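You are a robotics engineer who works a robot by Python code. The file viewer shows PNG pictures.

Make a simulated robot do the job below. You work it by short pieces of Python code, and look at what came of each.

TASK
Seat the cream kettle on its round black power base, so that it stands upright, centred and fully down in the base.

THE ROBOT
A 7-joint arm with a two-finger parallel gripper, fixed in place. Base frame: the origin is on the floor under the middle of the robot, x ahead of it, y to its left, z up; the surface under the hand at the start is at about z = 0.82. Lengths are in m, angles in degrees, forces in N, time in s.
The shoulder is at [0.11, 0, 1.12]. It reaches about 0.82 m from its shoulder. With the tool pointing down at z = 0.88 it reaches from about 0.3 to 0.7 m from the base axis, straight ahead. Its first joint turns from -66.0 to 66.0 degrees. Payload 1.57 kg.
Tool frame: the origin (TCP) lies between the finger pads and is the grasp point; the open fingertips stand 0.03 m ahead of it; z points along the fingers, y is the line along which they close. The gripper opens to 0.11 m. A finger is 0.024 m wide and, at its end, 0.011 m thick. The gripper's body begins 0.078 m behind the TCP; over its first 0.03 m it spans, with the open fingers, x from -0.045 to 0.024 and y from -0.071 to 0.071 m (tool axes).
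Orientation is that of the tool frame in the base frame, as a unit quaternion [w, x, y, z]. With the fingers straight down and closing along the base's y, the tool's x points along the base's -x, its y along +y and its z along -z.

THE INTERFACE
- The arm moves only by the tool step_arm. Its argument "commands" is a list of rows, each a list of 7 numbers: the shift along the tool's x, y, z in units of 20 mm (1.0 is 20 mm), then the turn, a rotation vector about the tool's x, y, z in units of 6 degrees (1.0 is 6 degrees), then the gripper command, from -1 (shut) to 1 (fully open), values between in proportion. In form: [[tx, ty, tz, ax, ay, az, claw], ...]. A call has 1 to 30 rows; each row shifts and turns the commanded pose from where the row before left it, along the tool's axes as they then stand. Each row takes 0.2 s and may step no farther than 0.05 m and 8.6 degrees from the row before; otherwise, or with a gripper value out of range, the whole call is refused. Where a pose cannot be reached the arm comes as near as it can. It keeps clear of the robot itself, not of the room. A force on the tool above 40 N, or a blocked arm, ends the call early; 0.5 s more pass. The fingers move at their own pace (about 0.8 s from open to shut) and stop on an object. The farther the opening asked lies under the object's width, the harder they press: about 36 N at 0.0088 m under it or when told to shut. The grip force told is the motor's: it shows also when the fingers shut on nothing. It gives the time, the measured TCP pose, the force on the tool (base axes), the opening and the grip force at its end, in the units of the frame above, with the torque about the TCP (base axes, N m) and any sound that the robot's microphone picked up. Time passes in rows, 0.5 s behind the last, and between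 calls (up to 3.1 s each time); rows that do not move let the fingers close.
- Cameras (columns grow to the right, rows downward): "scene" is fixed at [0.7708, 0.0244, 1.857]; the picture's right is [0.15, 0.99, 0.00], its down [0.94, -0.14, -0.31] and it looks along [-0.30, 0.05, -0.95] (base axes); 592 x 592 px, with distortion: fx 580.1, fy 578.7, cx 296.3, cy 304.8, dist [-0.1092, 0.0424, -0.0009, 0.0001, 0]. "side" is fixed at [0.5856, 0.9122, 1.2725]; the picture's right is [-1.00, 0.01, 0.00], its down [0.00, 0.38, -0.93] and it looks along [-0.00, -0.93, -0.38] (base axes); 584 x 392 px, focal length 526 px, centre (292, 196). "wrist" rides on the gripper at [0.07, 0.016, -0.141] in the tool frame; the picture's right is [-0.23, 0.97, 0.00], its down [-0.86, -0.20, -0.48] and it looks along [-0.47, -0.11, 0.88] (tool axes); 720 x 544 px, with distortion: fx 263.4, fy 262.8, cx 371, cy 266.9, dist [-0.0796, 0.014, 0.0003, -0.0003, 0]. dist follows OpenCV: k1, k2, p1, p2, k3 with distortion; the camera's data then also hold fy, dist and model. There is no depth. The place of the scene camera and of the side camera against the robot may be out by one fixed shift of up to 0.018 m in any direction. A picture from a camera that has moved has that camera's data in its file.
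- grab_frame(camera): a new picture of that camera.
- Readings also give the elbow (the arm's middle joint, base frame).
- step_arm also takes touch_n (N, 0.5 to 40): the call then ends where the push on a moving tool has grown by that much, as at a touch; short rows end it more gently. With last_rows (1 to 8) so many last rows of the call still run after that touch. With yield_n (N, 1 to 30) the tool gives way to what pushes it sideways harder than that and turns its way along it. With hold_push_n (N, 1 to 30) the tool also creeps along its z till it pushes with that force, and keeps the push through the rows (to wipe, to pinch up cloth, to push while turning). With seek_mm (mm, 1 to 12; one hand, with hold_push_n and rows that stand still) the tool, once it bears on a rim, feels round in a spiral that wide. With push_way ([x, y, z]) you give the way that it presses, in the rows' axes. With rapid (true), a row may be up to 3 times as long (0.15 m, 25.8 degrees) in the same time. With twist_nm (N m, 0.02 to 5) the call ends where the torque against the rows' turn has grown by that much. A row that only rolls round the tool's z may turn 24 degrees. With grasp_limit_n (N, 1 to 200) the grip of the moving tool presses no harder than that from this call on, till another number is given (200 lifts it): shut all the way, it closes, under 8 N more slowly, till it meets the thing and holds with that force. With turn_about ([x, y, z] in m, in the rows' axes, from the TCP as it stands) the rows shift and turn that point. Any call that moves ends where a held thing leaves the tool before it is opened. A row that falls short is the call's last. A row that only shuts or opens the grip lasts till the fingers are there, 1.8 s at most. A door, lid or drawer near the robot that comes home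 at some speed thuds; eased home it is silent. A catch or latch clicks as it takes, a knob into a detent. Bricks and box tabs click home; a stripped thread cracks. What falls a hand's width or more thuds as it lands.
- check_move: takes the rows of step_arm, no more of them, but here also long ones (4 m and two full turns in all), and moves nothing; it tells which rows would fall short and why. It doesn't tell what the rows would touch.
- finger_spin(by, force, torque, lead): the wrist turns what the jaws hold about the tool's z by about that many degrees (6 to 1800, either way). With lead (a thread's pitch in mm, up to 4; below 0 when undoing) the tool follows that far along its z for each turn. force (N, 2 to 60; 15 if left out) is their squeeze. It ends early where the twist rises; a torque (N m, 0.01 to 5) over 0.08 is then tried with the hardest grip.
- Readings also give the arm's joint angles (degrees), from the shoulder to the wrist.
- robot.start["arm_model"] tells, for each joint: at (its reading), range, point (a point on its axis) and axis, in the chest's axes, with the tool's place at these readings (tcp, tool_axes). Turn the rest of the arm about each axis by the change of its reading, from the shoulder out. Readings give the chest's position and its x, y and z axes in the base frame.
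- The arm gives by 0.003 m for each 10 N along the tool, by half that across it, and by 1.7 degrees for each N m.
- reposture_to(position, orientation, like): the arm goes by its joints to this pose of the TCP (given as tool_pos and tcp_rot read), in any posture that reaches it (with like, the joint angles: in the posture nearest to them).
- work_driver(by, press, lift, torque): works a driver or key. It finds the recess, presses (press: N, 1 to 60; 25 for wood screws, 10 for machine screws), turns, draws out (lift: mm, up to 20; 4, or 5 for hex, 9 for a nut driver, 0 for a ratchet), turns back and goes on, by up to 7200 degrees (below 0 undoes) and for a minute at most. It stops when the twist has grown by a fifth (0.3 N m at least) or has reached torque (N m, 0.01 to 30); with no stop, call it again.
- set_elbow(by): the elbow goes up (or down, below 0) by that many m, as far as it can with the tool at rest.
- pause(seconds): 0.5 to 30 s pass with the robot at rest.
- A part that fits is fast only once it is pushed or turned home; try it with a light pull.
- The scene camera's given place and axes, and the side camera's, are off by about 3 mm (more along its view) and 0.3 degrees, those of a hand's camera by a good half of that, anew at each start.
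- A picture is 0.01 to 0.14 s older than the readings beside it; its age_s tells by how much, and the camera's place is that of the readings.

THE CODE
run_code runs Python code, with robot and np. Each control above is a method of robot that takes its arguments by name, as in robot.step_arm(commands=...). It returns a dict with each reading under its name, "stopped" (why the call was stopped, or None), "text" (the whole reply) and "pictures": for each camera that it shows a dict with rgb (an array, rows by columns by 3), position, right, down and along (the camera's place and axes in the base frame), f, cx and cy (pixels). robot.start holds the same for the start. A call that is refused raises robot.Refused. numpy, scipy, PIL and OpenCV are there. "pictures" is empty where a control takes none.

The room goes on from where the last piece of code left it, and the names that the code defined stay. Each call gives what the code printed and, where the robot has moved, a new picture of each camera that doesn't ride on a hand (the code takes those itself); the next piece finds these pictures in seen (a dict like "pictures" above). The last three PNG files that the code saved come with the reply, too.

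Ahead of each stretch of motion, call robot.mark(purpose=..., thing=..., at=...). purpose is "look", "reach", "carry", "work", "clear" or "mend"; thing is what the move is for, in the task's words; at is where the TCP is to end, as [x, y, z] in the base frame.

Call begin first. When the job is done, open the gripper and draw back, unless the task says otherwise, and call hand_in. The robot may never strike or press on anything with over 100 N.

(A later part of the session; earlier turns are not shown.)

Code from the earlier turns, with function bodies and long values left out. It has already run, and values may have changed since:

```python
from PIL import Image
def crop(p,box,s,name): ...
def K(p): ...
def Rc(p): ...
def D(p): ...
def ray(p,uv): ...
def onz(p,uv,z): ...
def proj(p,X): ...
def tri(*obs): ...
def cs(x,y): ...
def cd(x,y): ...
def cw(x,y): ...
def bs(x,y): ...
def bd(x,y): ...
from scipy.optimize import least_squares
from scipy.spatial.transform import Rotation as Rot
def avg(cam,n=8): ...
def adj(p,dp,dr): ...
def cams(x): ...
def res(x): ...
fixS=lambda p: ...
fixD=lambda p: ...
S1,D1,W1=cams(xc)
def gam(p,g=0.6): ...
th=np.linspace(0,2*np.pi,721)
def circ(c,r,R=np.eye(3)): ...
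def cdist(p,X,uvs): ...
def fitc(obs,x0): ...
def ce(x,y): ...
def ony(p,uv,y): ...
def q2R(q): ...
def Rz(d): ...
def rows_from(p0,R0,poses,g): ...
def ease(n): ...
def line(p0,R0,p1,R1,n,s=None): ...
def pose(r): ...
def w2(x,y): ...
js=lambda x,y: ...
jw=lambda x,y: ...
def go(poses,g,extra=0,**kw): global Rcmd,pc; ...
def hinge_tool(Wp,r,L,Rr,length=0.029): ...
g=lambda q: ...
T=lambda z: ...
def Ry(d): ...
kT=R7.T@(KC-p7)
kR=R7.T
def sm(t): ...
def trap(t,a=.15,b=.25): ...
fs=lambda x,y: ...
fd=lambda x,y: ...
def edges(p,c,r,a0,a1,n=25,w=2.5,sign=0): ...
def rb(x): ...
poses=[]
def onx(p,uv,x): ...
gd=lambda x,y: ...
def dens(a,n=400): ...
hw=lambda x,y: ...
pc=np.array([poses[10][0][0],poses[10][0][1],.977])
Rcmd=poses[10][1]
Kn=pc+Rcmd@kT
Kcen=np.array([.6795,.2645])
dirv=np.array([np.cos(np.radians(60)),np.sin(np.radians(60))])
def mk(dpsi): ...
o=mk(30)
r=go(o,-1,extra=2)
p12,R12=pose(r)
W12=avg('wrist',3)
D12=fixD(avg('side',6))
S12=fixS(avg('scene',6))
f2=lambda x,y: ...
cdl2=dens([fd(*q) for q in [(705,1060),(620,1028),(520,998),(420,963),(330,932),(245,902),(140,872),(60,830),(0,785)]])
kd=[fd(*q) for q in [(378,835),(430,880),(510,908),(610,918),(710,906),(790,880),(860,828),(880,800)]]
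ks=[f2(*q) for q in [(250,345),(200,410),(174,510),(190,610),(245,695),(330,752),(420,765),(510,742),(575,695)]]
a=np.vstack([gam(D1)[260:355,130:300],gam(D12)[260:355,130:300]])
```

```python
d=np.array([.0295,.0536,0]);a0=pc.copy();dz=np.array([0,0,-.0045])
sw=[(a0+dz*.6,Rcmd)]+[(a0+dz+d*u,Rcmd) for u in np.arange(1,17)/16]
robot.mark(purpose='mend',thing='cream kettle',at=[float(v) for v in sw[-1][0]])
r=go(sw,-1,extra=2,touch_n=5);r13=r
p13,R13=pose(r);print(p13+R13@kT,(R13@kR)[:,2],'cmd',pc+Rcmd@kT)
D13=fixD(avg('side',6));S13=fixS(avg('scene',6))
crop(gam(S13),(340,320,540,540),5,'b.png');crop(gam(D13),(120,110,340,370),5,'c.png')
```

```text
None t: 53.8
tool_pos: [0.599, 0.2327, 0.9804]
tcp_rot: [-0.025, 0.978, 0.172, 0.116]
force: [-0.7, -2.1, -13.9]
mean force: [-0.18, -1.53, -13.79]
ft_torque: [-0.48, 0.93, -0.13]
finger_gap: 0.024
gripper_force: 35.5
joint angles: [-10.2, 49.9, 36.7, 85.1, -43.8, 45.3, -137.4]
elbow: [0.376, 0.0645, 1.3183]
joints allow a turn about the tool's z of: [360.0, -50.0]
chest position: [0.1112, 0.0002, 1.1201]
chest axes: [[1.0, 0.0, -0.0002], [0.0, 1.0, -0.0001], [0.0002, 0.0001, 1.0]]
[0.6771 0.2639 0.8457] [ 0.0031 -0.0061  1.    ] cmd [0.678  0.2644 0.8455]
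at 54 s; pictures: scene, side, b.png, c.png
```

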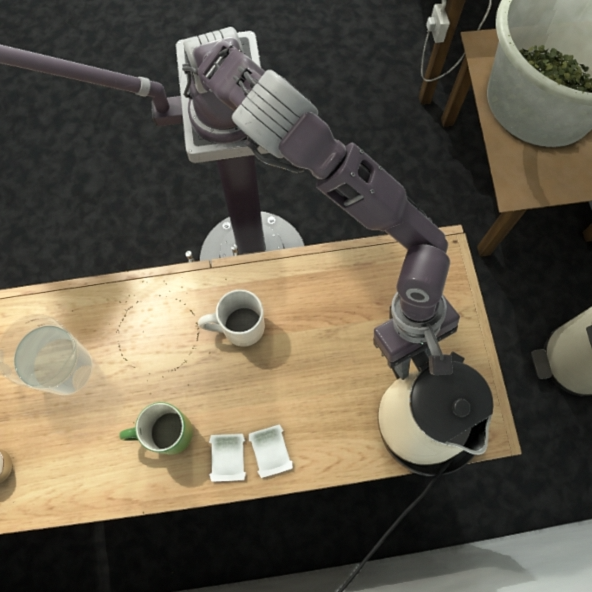

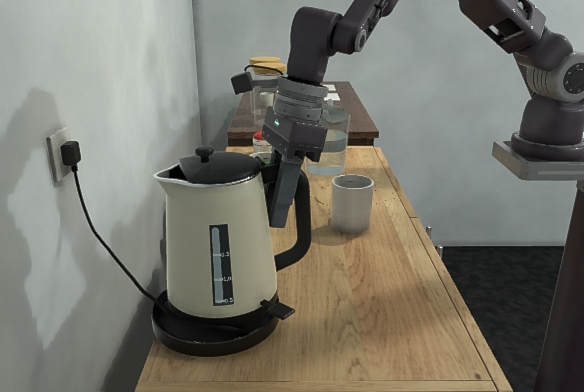

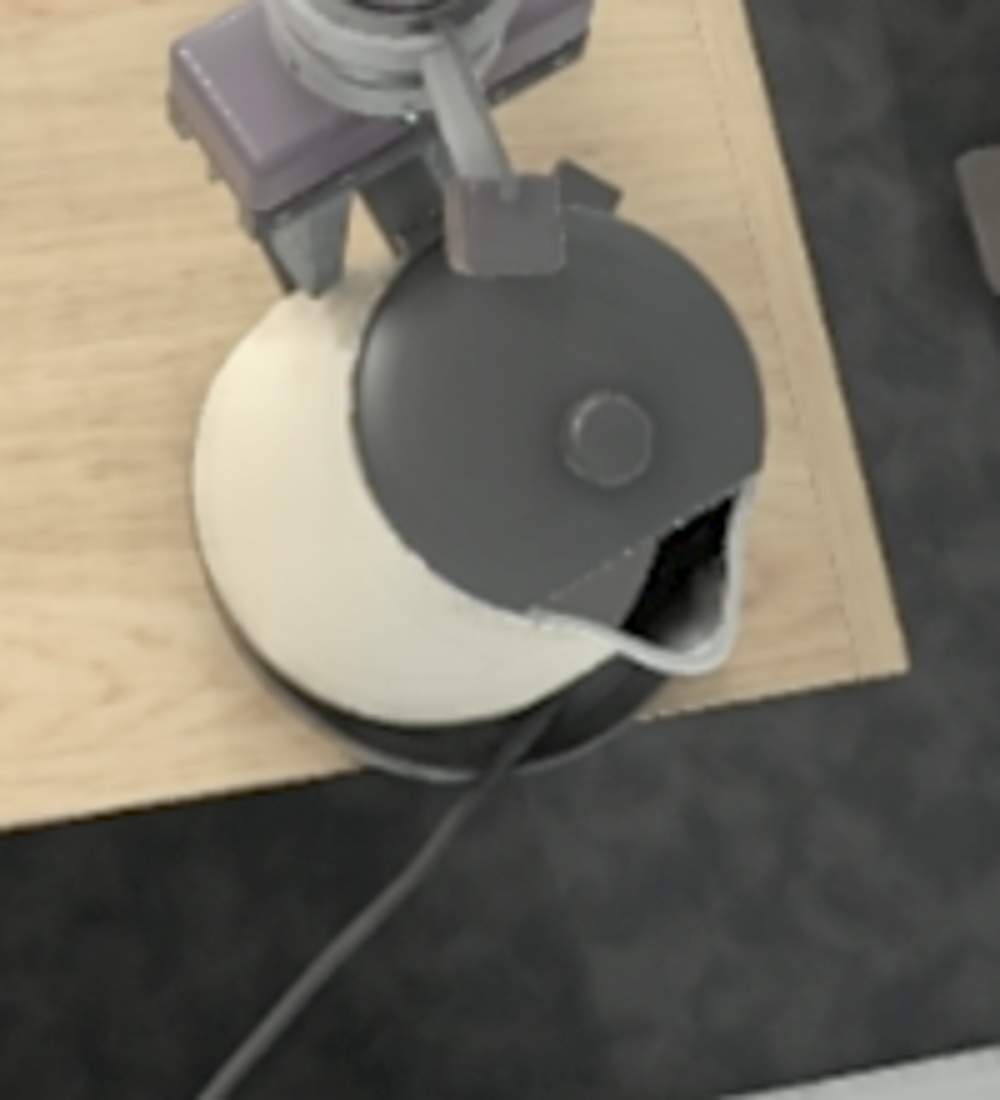

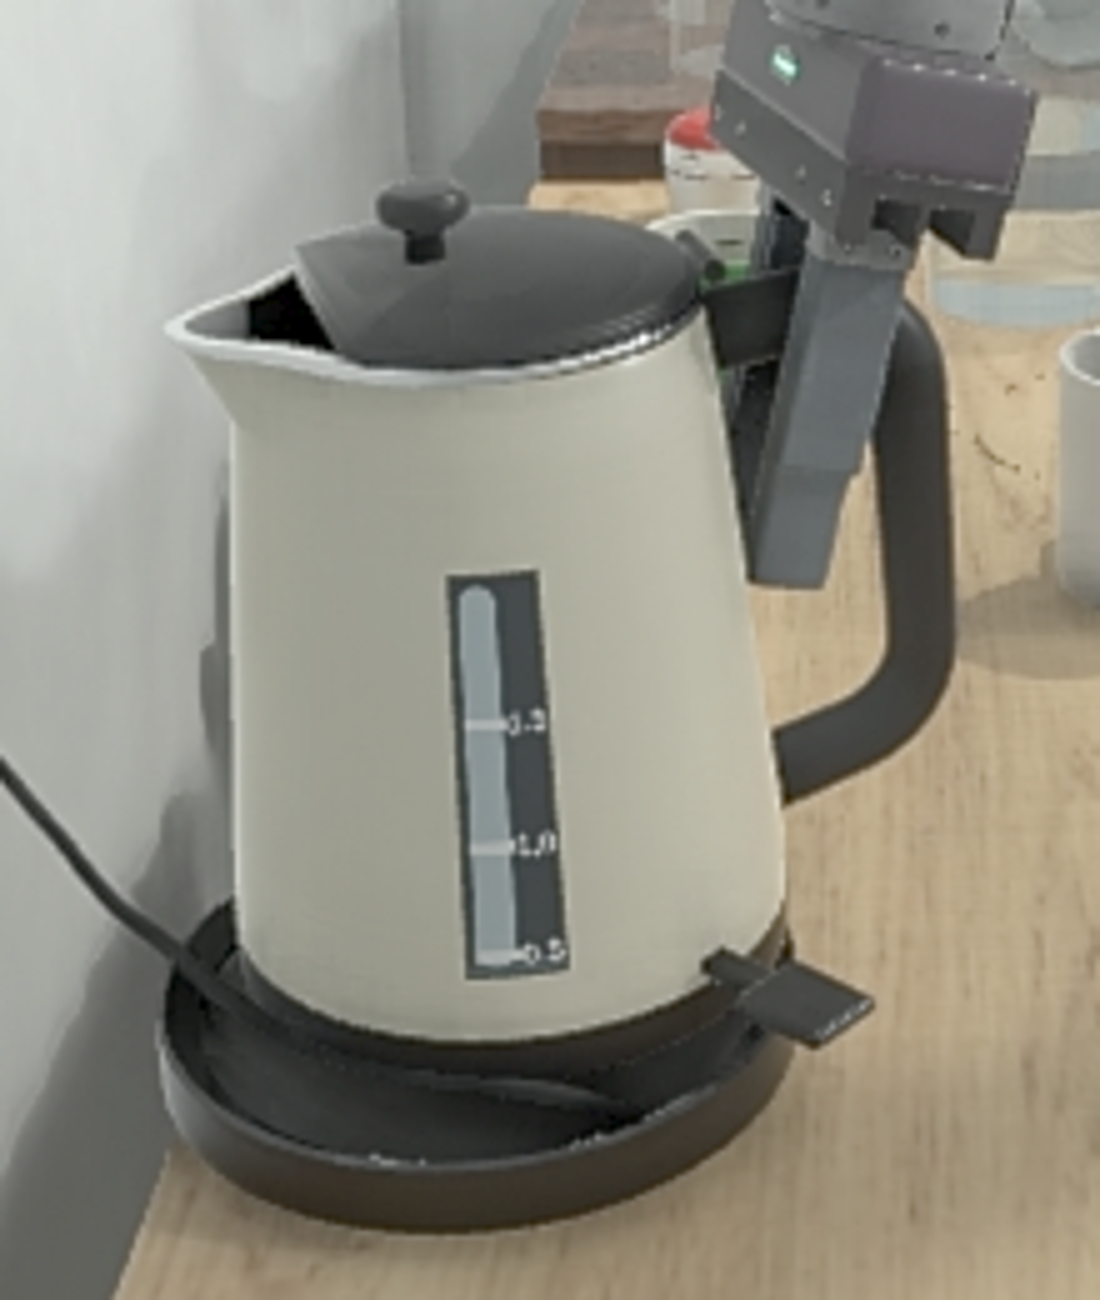

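```python
D13=fixD(avg('side',16));S13=fixS(avg('scene',10))
def enh(p,hi=70): return (255*np.clip(p['rgb']/hi,0,1)**.7).astype(np.uint8)
crop(enh(D13),(140,275,300,365),10,'a.png');crop(gam(D13),(30,110,300,360),4,'b.png')
a=np.hstack([gam(S1)[350:592,310:510],gam(S13)[350:592,310:510]]);crop(a,(0,0,400,242),4,'c.png')
def basefit(Sx,Dx,c0,sa,da=(40,160)):
    x=np.array(c0,float)
    for it in range(2):
        e3=edges(Dx,[*x,.8214],.089,*da,sign=1,w=4 if it==0 else 2)
        e1=edges(Sx,[*x,.8425],.089,*sa,sign=1,w=4 if it==0 else 2) if sa else []
        s_=least_squares(lambda x:np.r_[cdist(Sx,circ([*x,.8425],.089),e1),cdist(Dx,circ([*x,.8214],.089),e3)],x,diff_step=1e-3,loss='soft_l1');x=s_.x
    return x,s_.fun.std()
print(basefit(S1,D1,[.677,.262],None),basefit(S13,D13,[.686,.28],None))
print('root before',onz(D12,fd(705,1060),.836),'now',onz(D13,fd(635,1110),.836))
```

```text
(array([0.6767, 0.2627]), np.float64(0.18081771428749638)) (array([0.684 , 0.2798]), np.float64(0.18409545327525928))
root before [0.6185 0.3143 0.836 ] now [0.636  0.3364 0.836 ]
at 54 s; pictures: a.png, b.png, c.png
```

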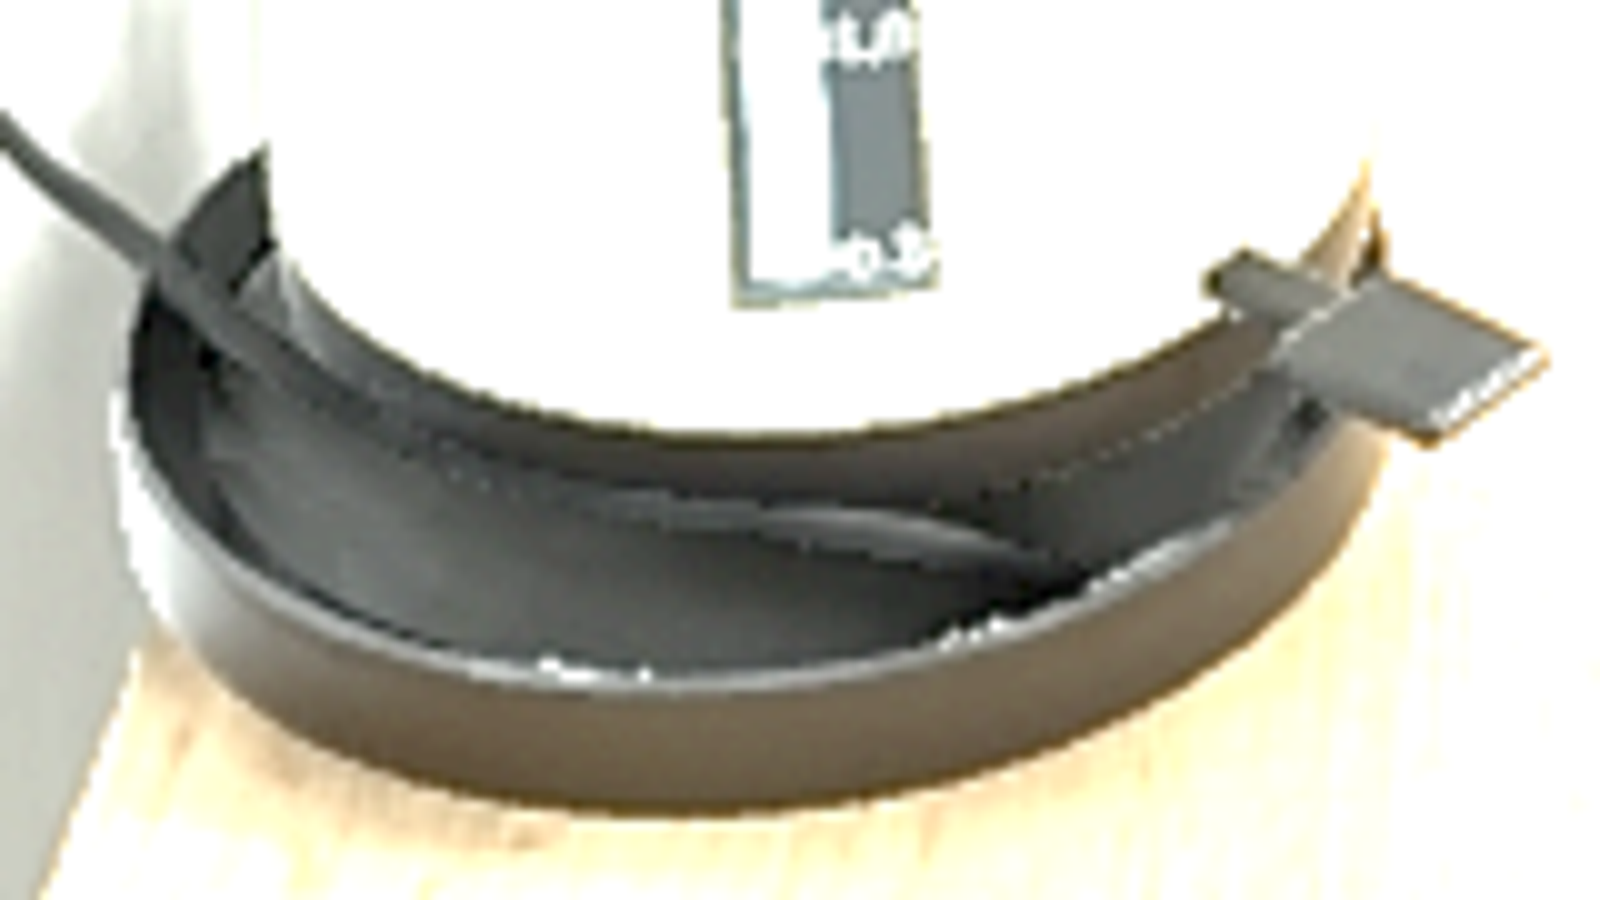

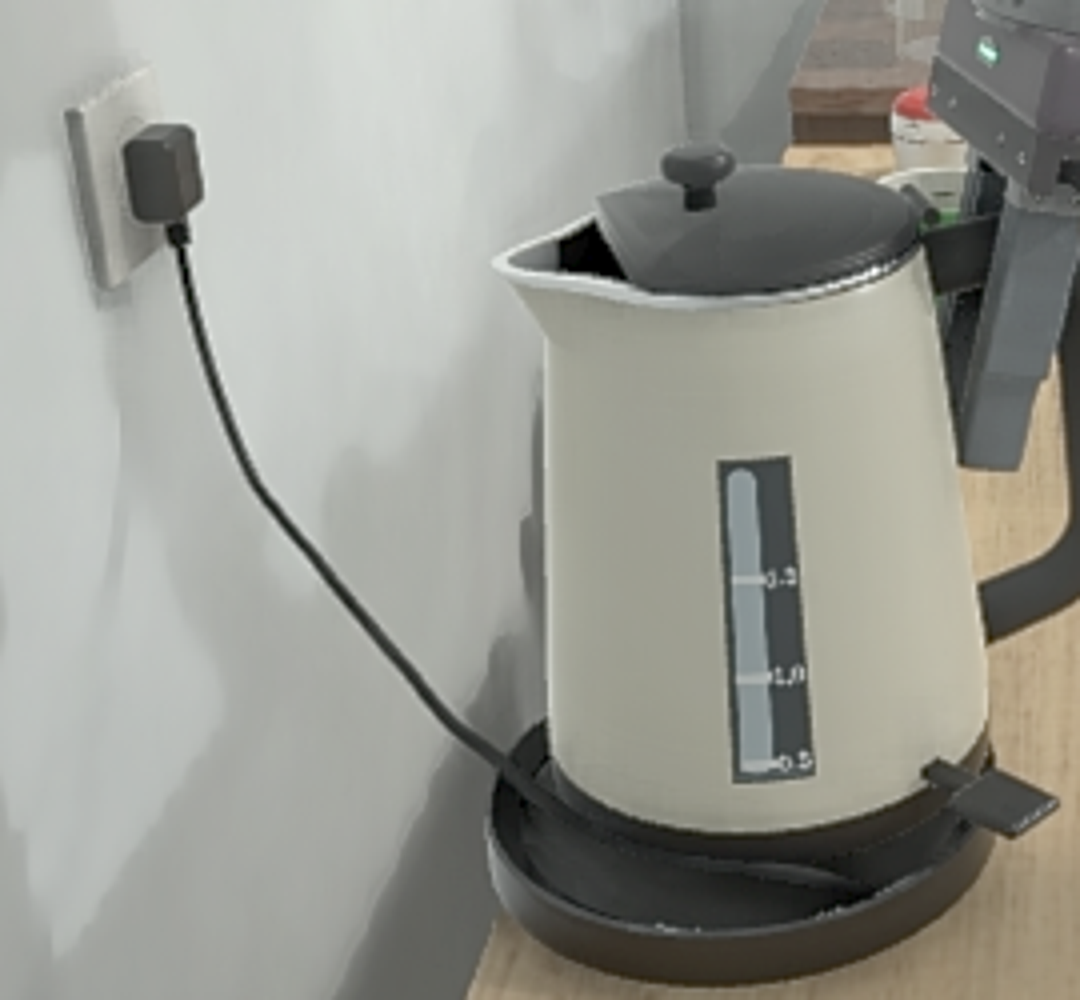

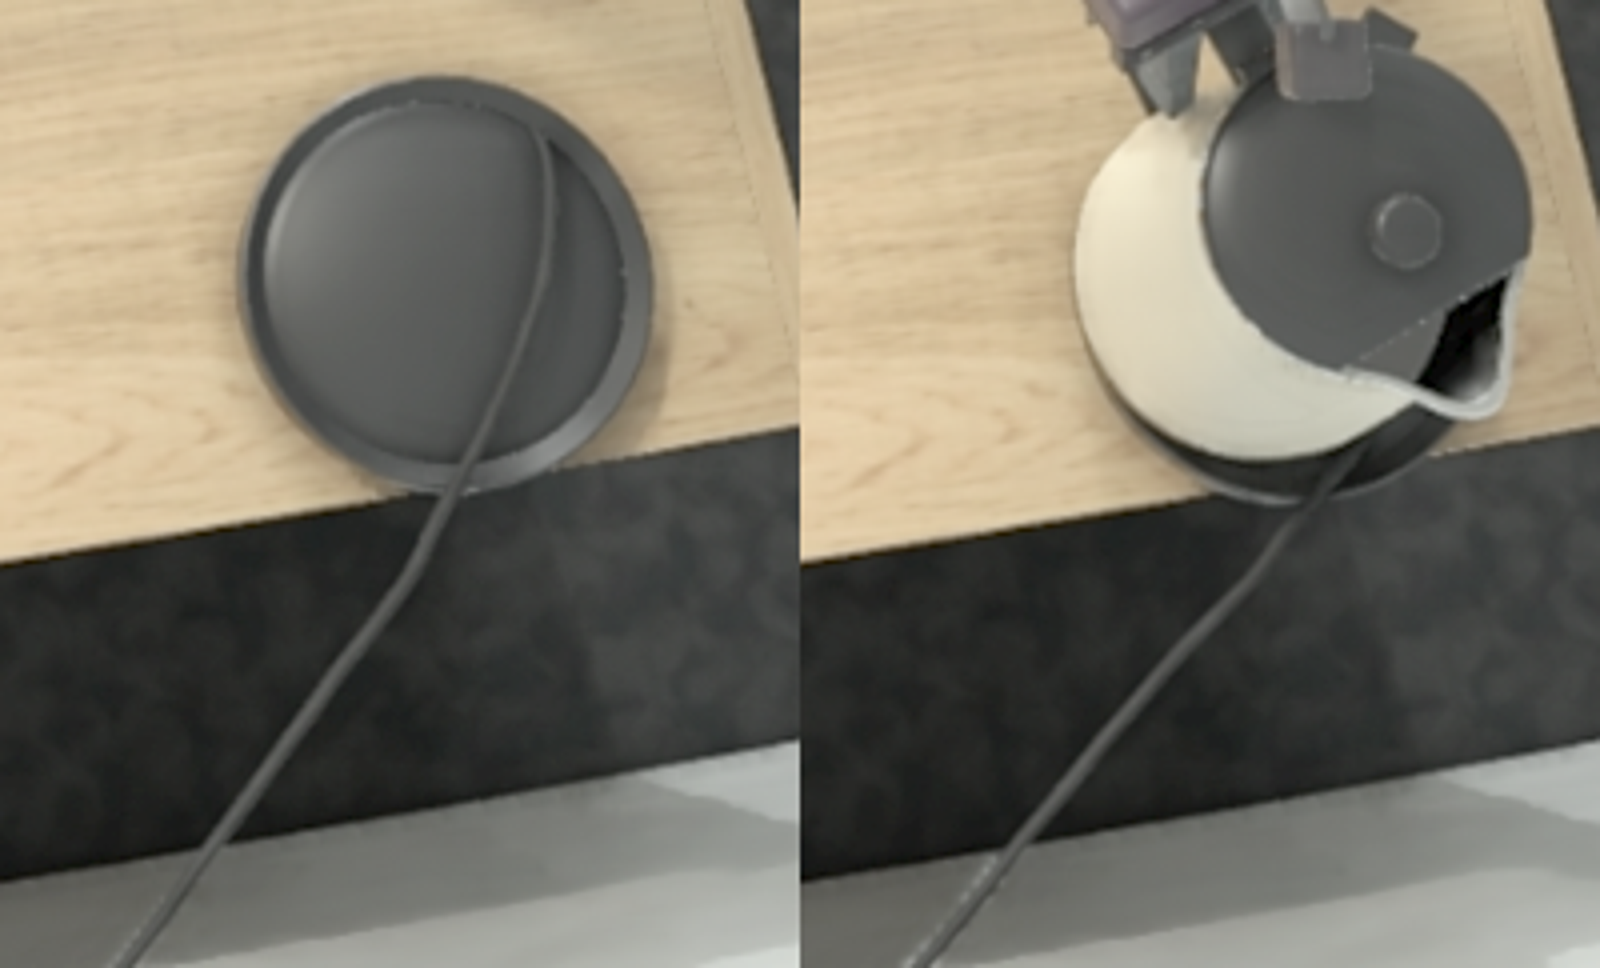

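```python
kd=[fd(*q) for q in [(243,950),(290,998),(370,1030),(470,1041),(570,1033),(660,1005),(760,945),(783,910)]]
ks=[fs(*q) for q in [(275,305),(220,370),(194,470),(210,570),(265,660),(345,712),(440,724),(530,702),(600,658)]]
f=fitc([(S13,ks),(D13,kd)],[.677,.262,.86,.078]);print(f)
print('knob',tri((S13,fs(609,438)),(D13,fd(422,205))))
print(basefit(S13,D13,[.684,.28],(-60,-35)))
ga=lambda x,y:(140+x/10-.5,275+y/10-.5)
for q,z in [((1070,585),.835),((980,548),.842),((870,528),.847),((760,522),.848),((620,505),.847),((400,435),.847),((280,365),.847)]:
    X=onz(D13,ga(*q),z);print(q,X,'r kettle %.4f r base %.4f'%(np.linalg.norm(X[:2]-f[0][:2]),np.linalg.norm(X[:2]-[.684,.2798])))
def zmin(d,b,rk=.079):
    x=-d+rk*np.cos(th);y=rk*np.sin(th);rr=np.hypot(x,y)
    h=np.interp(rr,[0,.0805,.087,.089,.0891],[.835,.835,.8425,.8425,.82]);return np.max(h+b*rk*np.cos(th))
for d in [.02,.017,.014,.011,.008,.006,.004,.002,0]:
    bs_=np.radians(np.arange(0,5,.05));ok=[b for b in bs_ if zmin(d,b)-b*.079>.836];b=max(ok) if ok else 0
    print(d,round(np.degrees(b),2),round(zmin(d,b),4))
```

```text
(array([0.6766, 0.2628, 0.8627, 0.0802]), np.float64(1.1336493904969869))
knob (array([0.6892, 0.2673, 1.066 ]), [0.0007, 0.0007])
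(array([0.6851, 0.2792]), np.float64(0.3413440783676666))
(1070, 585) [0.6359 0.3383 0.835 ] r kettle 0.0858 r base 0.0758
(980, 548) [0.6474 0.3397 0.842 ] r kettle 0.0823 r base 0.0702
(870, 528) [0.6614 0.3421 0.847 ] r kettle 0.0808 r base 0.0663
(760, 522) [0.6758 0.3421 0.848 ] r kettle 0.0794 r base 0.0629
(620, 505) [0.6951 0.337  0.847 ] r kettle 0.0765 r base 0.0582
(400, 435) [0.7272 0.3212 0.847 ] r kettle 0.0773 r base 0.0598
(280, 365) [0.7469 0.3048 0.847 ] r kettle 0.0819 r base 0.0677
0.02 3.6 0.841
0.017 3.35 0.8407
0.014 3.1 0.8403
0.011 2.75 0.8399
0.008 2.35 0.8393
0.006 1.5 0.8381
0.004 0.65 0.837
0.002 0.0 0.8356
0 0.0 0.835
at 54 s; pictures: none, as the robot has not moved
```

```python
uv=np.array([np.cos(np.radians(66)),np.sin(np.radians(66)),0]);ax=np.cross([0,0,1],uv)
K0=pc+Rcmd@kT;Rlev=Rcmd.copy()
def kp(s,z,b,side=0):
    Rt=Rot.from_rotvec(ax*np.radians(b)).as_matrix()@Rlev;Kp=np.r_[(K0+uv*s+ax*side)[:2],z];return (Kp-Rt@kT,Rt)
path=[kp(0,.844,1.1),kp(0,.8425,2.2),kp(0,.841,3.2),kp(0,.839,3.2),kp(0,.837,3.2),kp(.002,.8365,3.1),kp(.004,.836,3.0),kp(.006,.8357,2.8),kp(.008,.8354,2.6),kp(.010,.835,2.4)]
robot.mark(purpose='mend',thing='cream kettle',at=[float(v) for v in kp(.019,.833,0)[0]])
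r=go(path,-1,extra=3,touch_n=22);r14=r
p14,R14=pose(r);print(p14+R14@kT,(R14@kR)[:,2],'cmd',pc+Rcmd@kT,(Rcmd@kR)[:,2])
D14=fixD(avg('side',12));S14=fixS(avg('scene',6))
print('base',basefit(S14,D14,[.685,.282],None))
crop(enh(D14),(140,275,300,365),10,'a.png');crop(gam(S14),(340,320,540,540),5,'b.png');crop(gam(D14),(120,110,340,370),5,'c.png')
```

```text
None t: 56.7
tool_pos: [0.6054, 0.2475, 0.9764]
tcp_rot: [-0.002, 0.979, 0.174, 0.11]
force: [-3.2, -4.4, -0.6]
mean force: [-2.87, -3.99, -0.17]
ft_torque: [-0.69, 0.5, -0.03]
finger_gap: 0.024
gripper_force: 35.9
joint angles: [-14.0, 52.9, 36.2, 78.6, -44.8, 50.9, -137.2]
elbow: [0.3782, 0.0816, 1.3038]
joints allow a turn about the tool's z of: [360.0, -40.0]
chest position: [0.111, -0.0, 1.1201]
chest axes: [[1.0, 0.0, 0.0], [0.0, 1.0, 0.0001], [0.0, -0.0001, 1.0]]
[0.683  0.2721 0.8401] [0.0071 0.0415 0.9991] cmd [0.6821 0.2735 0.835 ] [0.0204 0.0333 0.9992]
base (array([0.6871, 0.2838]), np.float64(0.1931458636804228))
at 57 s; pictures: scene, side, a.png, b.png, c.png
```

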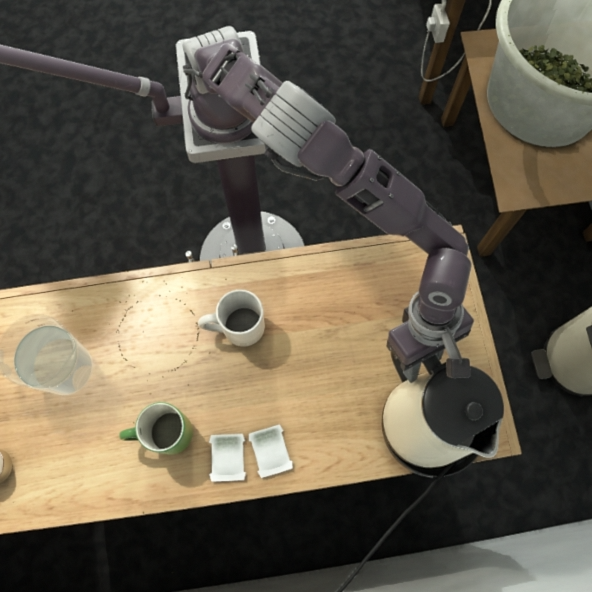

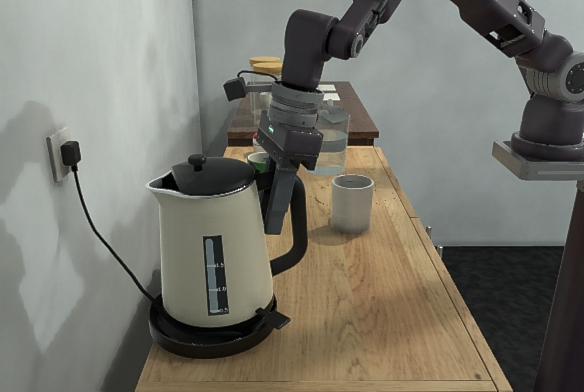

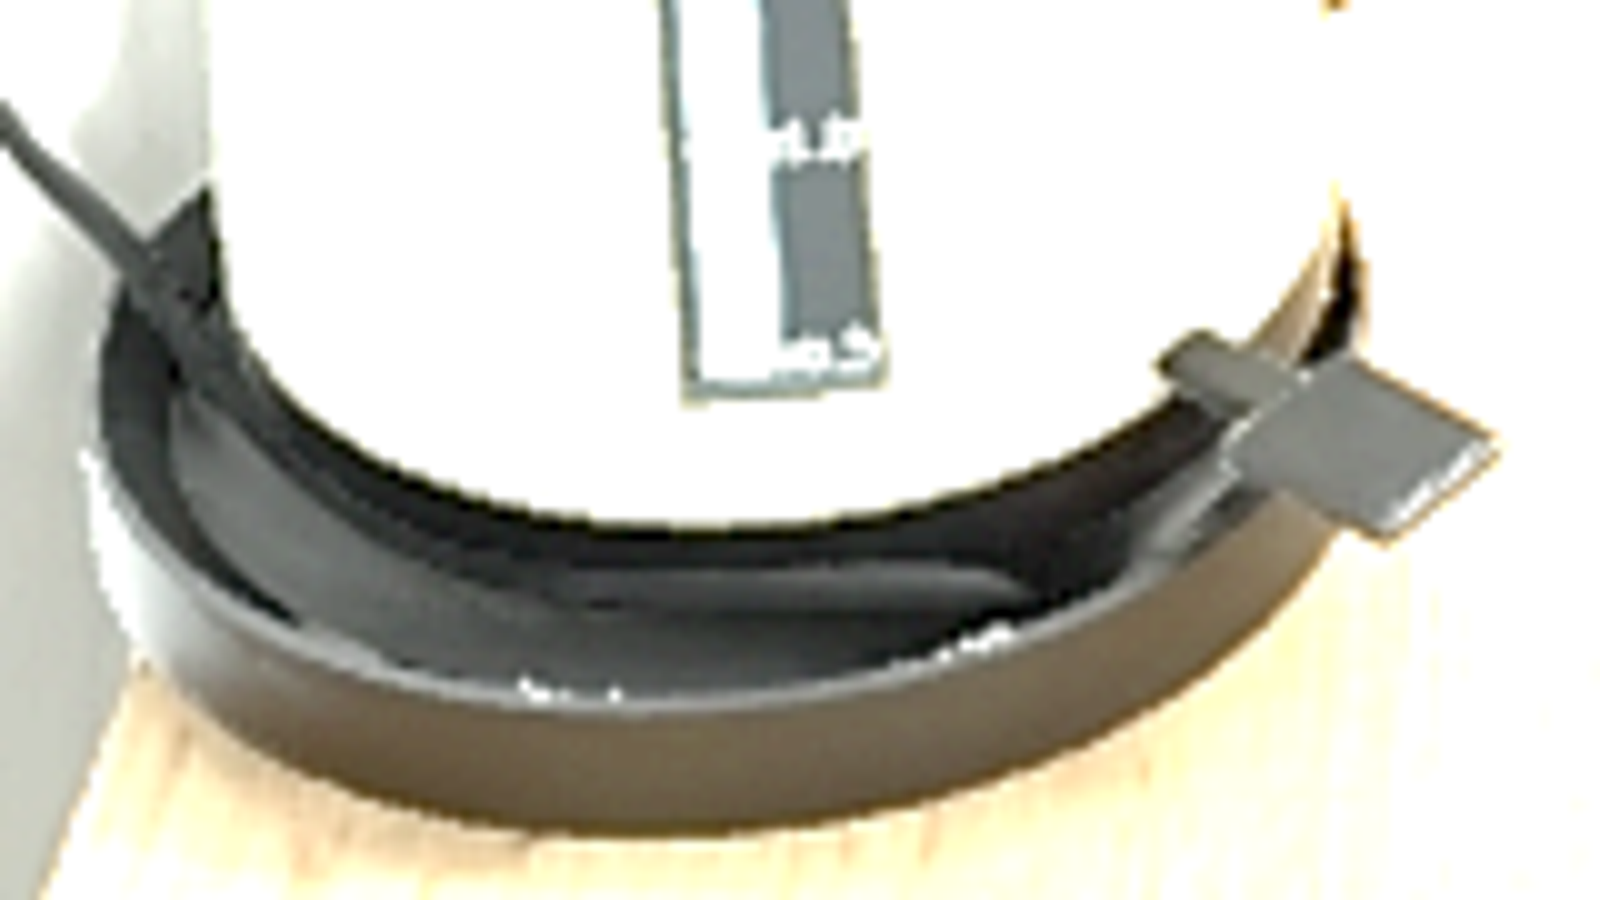

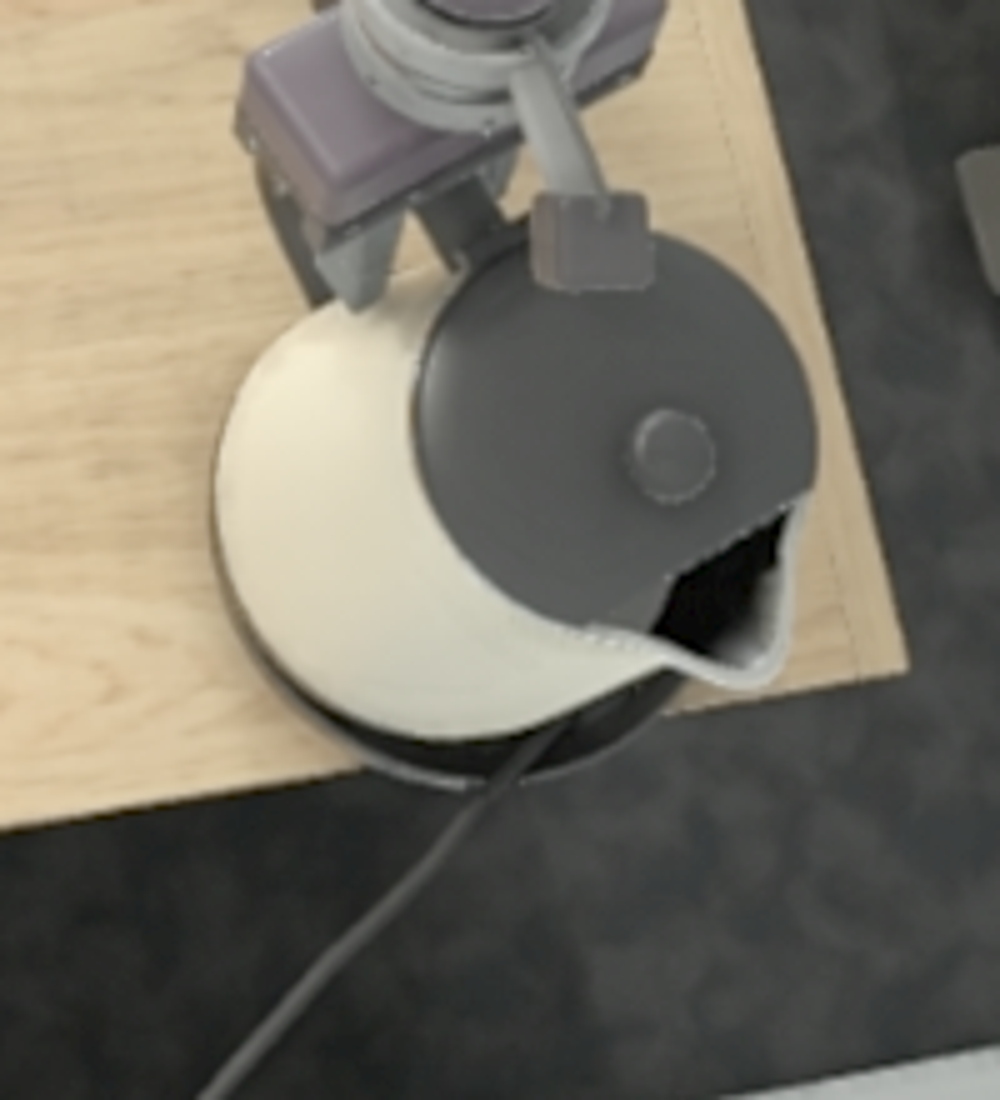

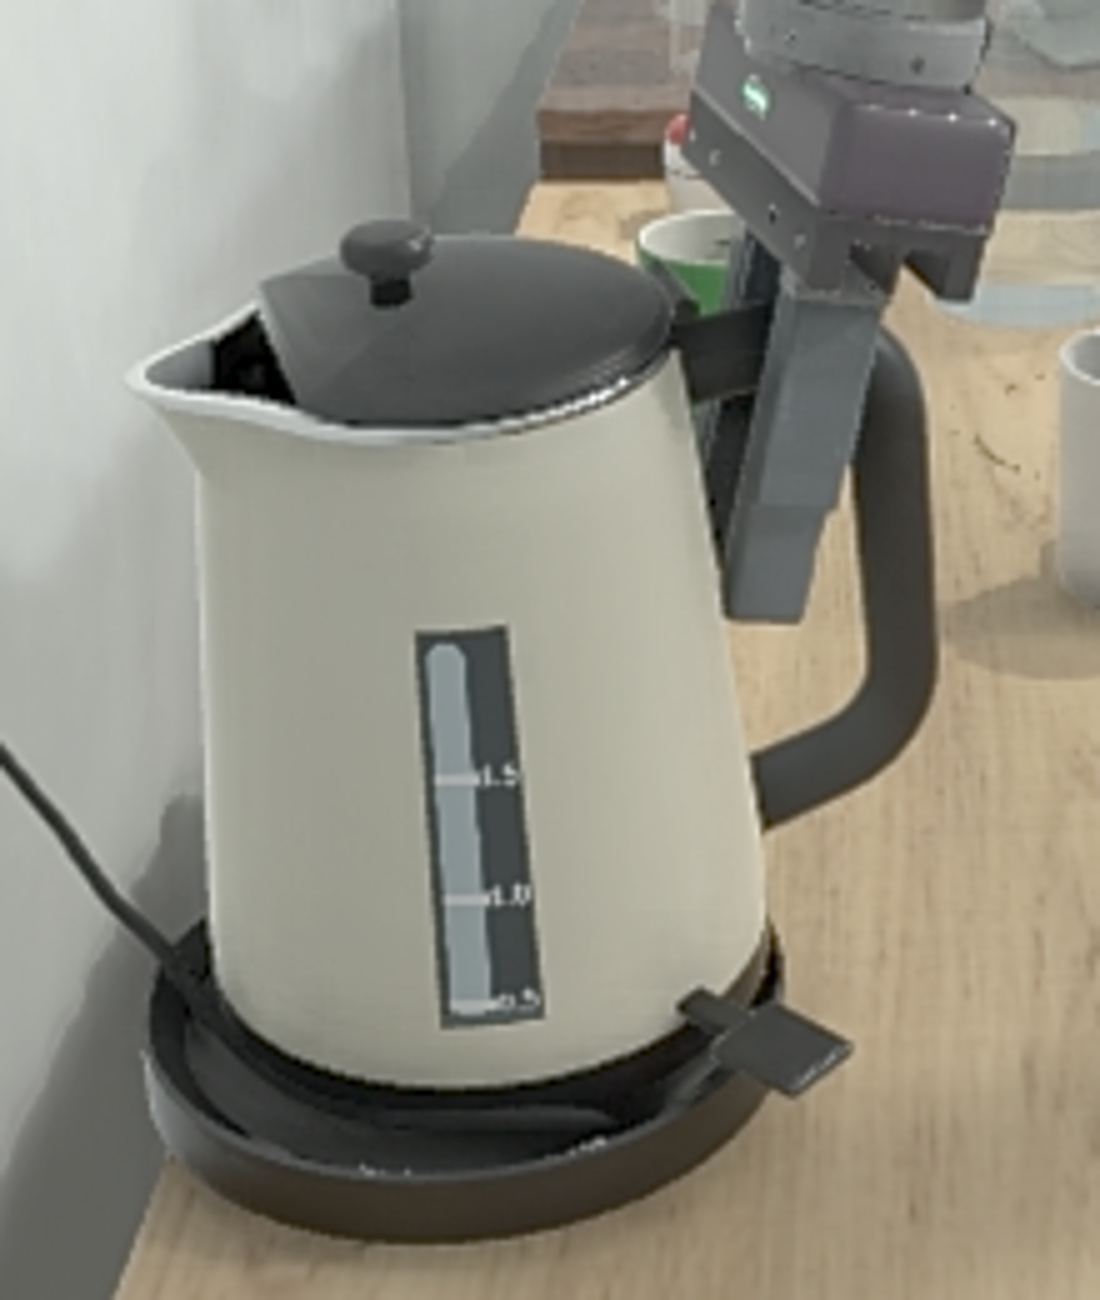

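```python
def kfit(Sx,Dx,r,sa=(-110,10),da=(25,120)):
    p,R=pose(r);Rk=R@kR;c=p+R@kT+Rk[:,2]*.0165+[-.0005,-.0012,0]
    for it in range(2):
        es=edges(Sx,c,.080,*sa,sign=-1);ed=edges(Dx,c,.080,*da,sign=-1)
        c=least_squares(lambda x:np.r_[cdist(Sx,circ(x,.080,Rk),es),cdist(Dx,circ(x,.080,Rk),ed)],c,diff_step=1e-3,loss='soft_l1').x
    return c-Rk[:,2]*.0165
print('13',kfit(S13,D13,r13),'14',kfit(S14,D14,r14))
path=[kp(.011,.8335,2.6,.0002),kp(.013,.833,2.6,.0006),kp(.015,.8327,2.5,.001),kp(.017,.8324,2.3,.0014),kp(.019,.832,2.1,.0018)]
r=go(path,-1,extra=3,touch_n=14);r15=r
p15,R15=pose(r);print(p15+R15@kT,(R15@kR)[:,2],'cmd',pc+Rcmd@kT,(Rcmd@kR)[:,2])
D15=fixD(avg('side',12));S15=fixS(avg('scene',6))
print('base',basefit(S15,D15,[.688,.286],None),'kettle',kfit(S15,D15,r15))
crop(enh(D15),(140,275,300,365),10,'a.png');crop(gam(S15),(340,320,540,540),5,'b.png');crop(gam(D15),(30,110,340,370),4,'c.png')
```

```text
13 [0.6759 0.2626 0.8459] 14 [0.6814 0.2692 0.8405]
None t: 58.5
tool_pos: [0.6088, 0.2555, 0.9723]
tcp_rot: [-0.011, 0.978, 0.172, 0.119]
force: [-1.1, -3.7, -2.4]
mean force: [-0.8, -3.22, -1.92]
ft_torque: [-0.25, 0.32, -0.11]
finger_gap: 0.024
gripper_force: 36.0
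joint angles: [-14.6, 53.4, 35.8, 78.5, -45.4, 49.0, -136.1]
elbow: [0.3778, 0.0858, 1.304]
joints allow a turn about the tool's z of: [360.0, -40.0]
chest position: [0.111, -0.0, 1.1201]
chest axes: [[1.0, 0.0, 0.0], [0.0, 1.0, 0.0001], [0.0, -0.0001, 1.0]]
[0.6885 0.2829 0.8377] [-0.0076  0.0203  0.9998] cmd [0.6841 0.2825 0.832 ] [0.0183 0.0285 0.9994]
base (array([0.6907, 0.289 ]), np.float64(0.2973106344225291)) kettle [0.6858 0.281  0.8386]
at 59 s; pictures: scene, side, a.png, b.png, c.png
```

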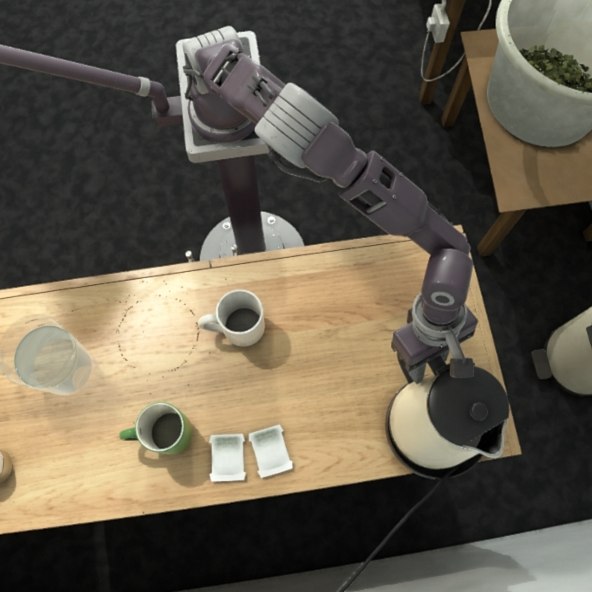

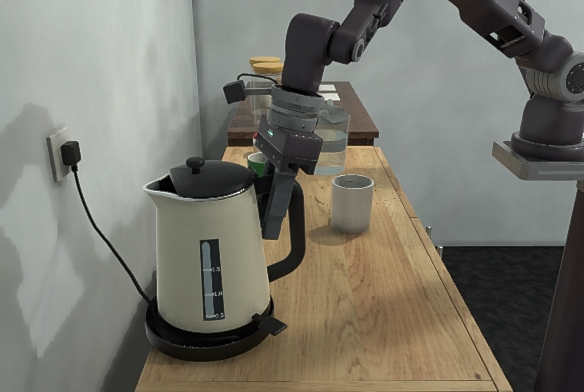

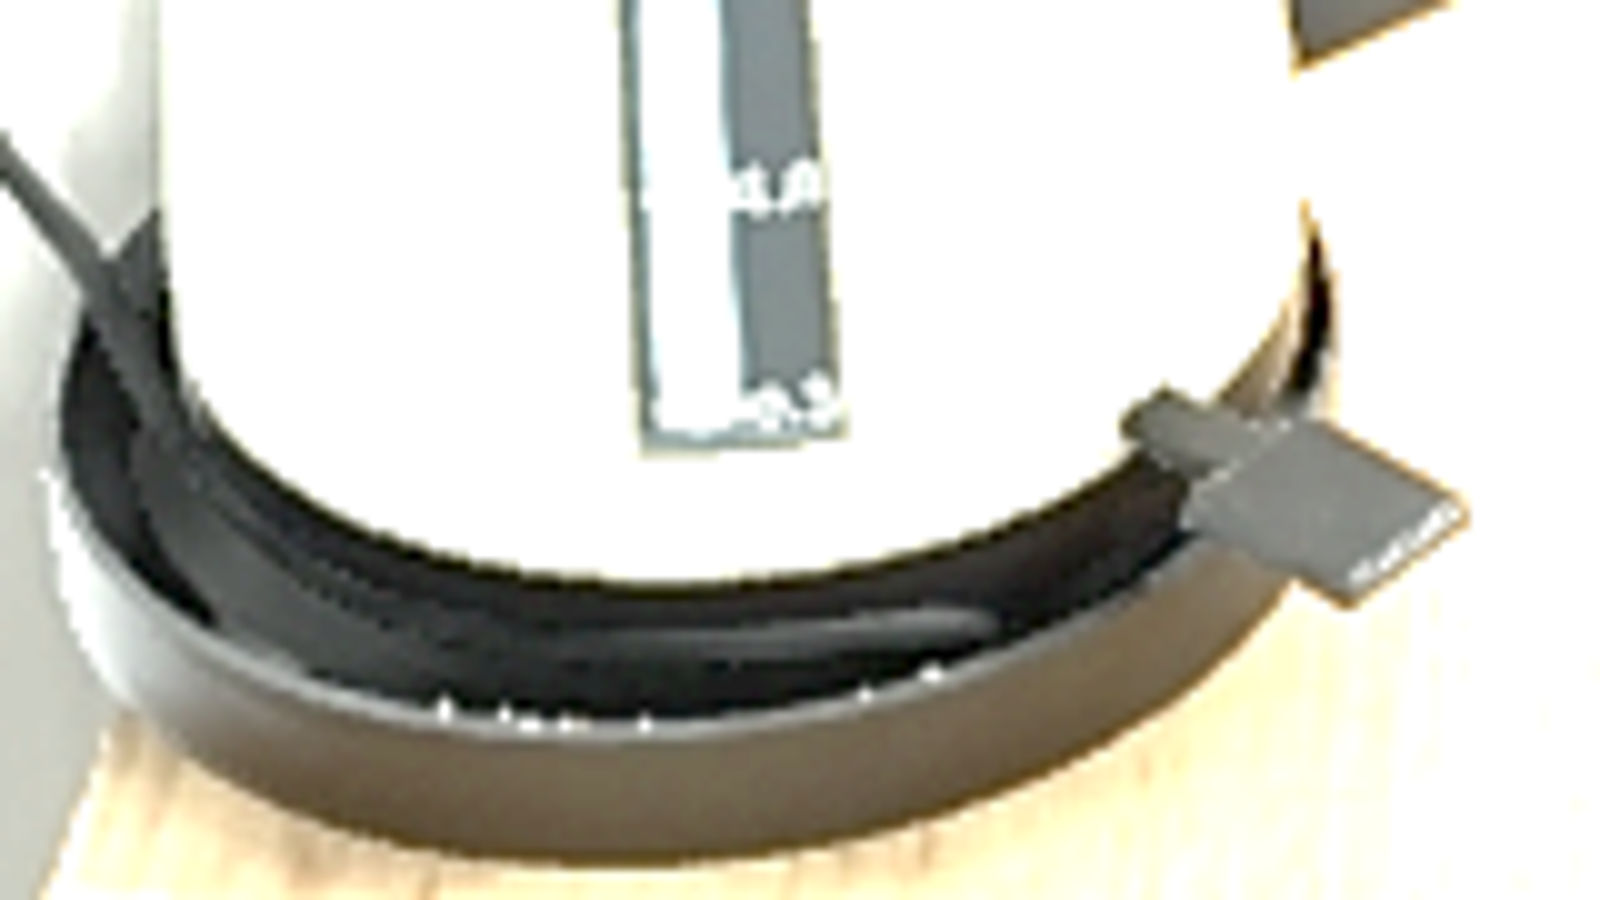

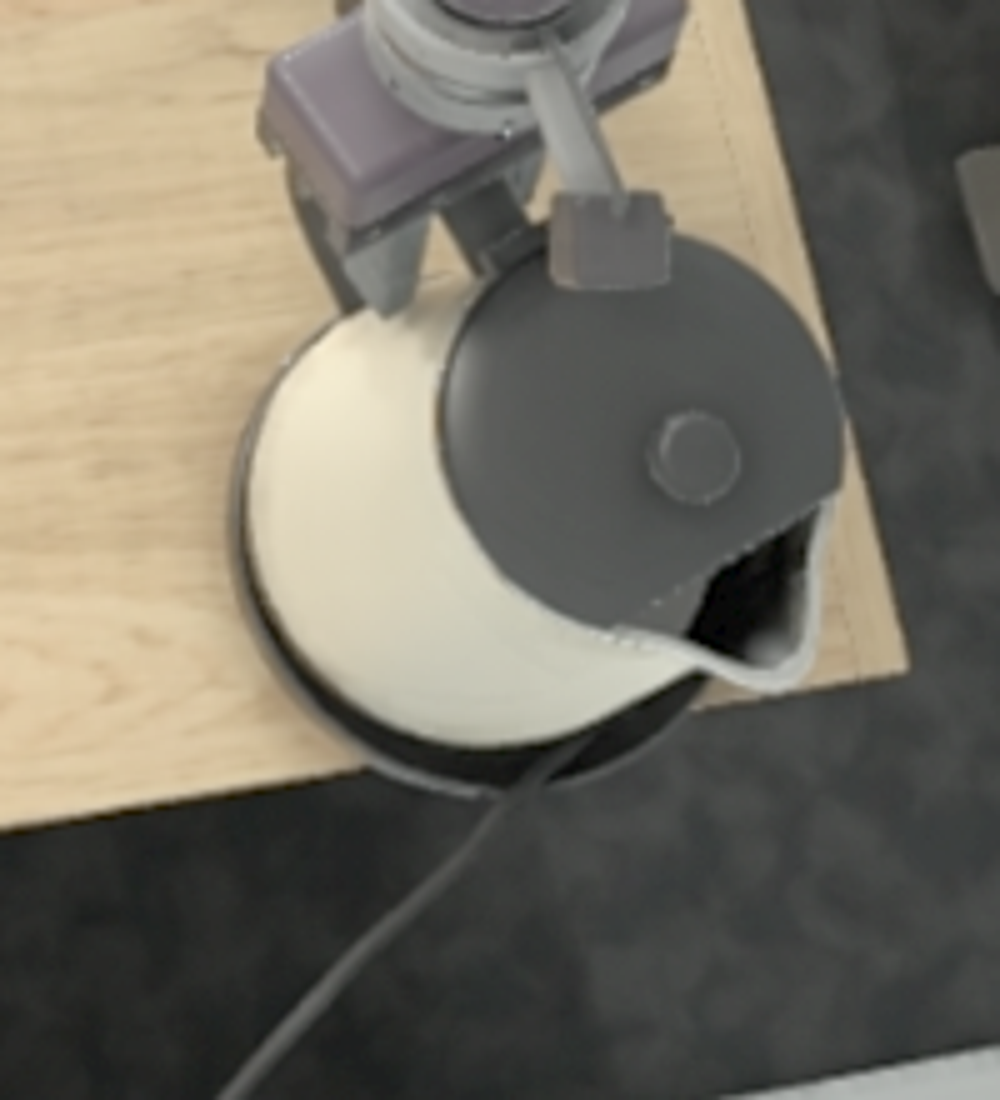

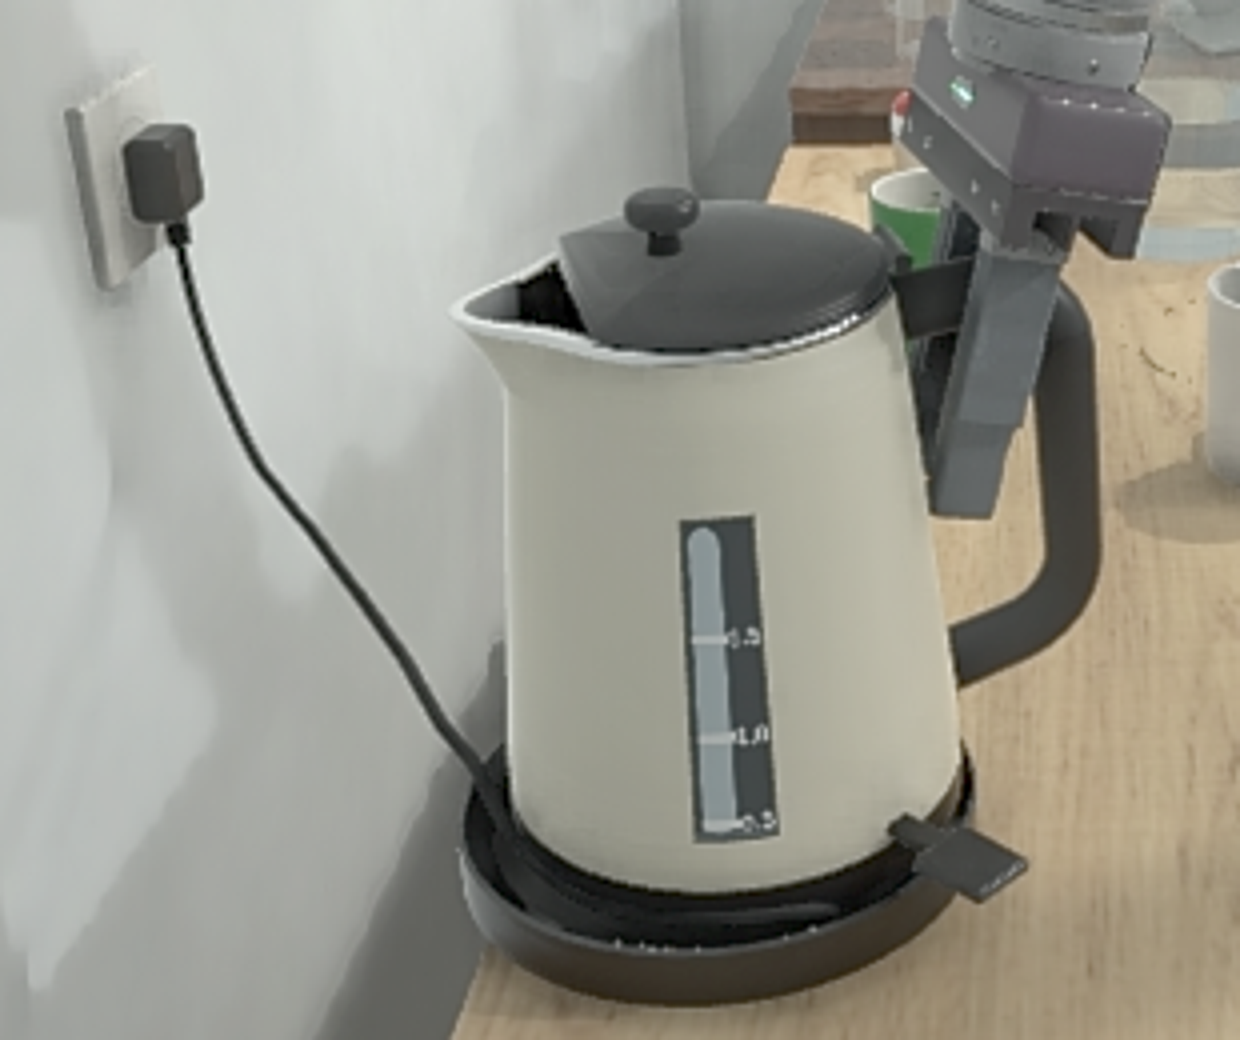

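```python
def kpose(c,tilt):
    z0=(Rlev@kR)[:,2];z1=np.r_[tilt,1.];z1/=np.linalg.norm(z1)
    Rt=Rot.from_rotvec(np.cross(z0,z1)).as_matrix()@Rlev;return (np.array(c)-Rt@kT,Rt)
c0=pc+Rcmd@kT;t0=(Rcmd@kR)[:2,2];c1=np.array([.6875,.291,.828]);t1=np.array([.030,-.008])
path=[kpose(c0+(c1-c0)*np.array([a,a,b]),t0+(t1-t0)*b) for a,b in [(0,.3),(.1,.55),(.35,.75),(.6,.9),(.82,1),(1,1)]]
robot.mark(purpose='work',thing='cream kettle',at=[float(v) for v in path[-1][0]])
r=go(path,-1,extra=3,touch_n=18);r16=r
p16,R16=pose(r);print(p16+R16@kT,(R16@kR)[:,2],'cmd',pc+Rcmd@kT,(Rcmd@kR)[:,2])
D16=fixD(avg('side',12));S16=fixS(avg('scene',6))
print('base',basefit(S16,D16,[.691,.289],None),'kettle',kfit(S16,D16,r16))
crop(enh(D16),(140,275,300,365),10,'a.png');crop(gam(S16),(340,320,540,540),5,'b.png');crop(gam(D16),(30,110,340,370),4,'c.png')
```

```text
None t: 60.5
tool_pos: [0.6124, 0.2573, 0.9716]
tcp_rot: [-0.025, 0.978, 0.17, 0.117]
force: [-2.5, -4.5, 3.5]
mean force: [-2.39, -5.29, 3.02]
ft_torque: [-0.42, -0.03, -0.22]
finger_gap: 0.024
gripper_force: 35.5
joint angles: [-13.6, 54.6, 36.9, 76.9, -44.7, 48.8, -137.5]
elbow: [0.3874, 0.0818, 1.3011]
joints allow a turn about the tool's z of: [360.0, -40.0]
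chest position: [0.1109, -0.0, 1.1201]
chest axes: [[1.0, 0.0, 0.0001], [0.0, 1.0, 0.0001], [-0.0001, -0.0001, 1.0]]
[0.6909 0.2883 0.8371] [ 0.0012 -0.0069  1.    ] cmd [0.6875 0.291  0.828 ] [ 0.03   -0.008   0.9995]
base (array([0.6929, 0.2911]), np.float64(0.5451168502093725)) kettle [0.6905 0.2862 0.8368]
at 61 s; pictures: scene, side, a.png, b.png, c.png
```

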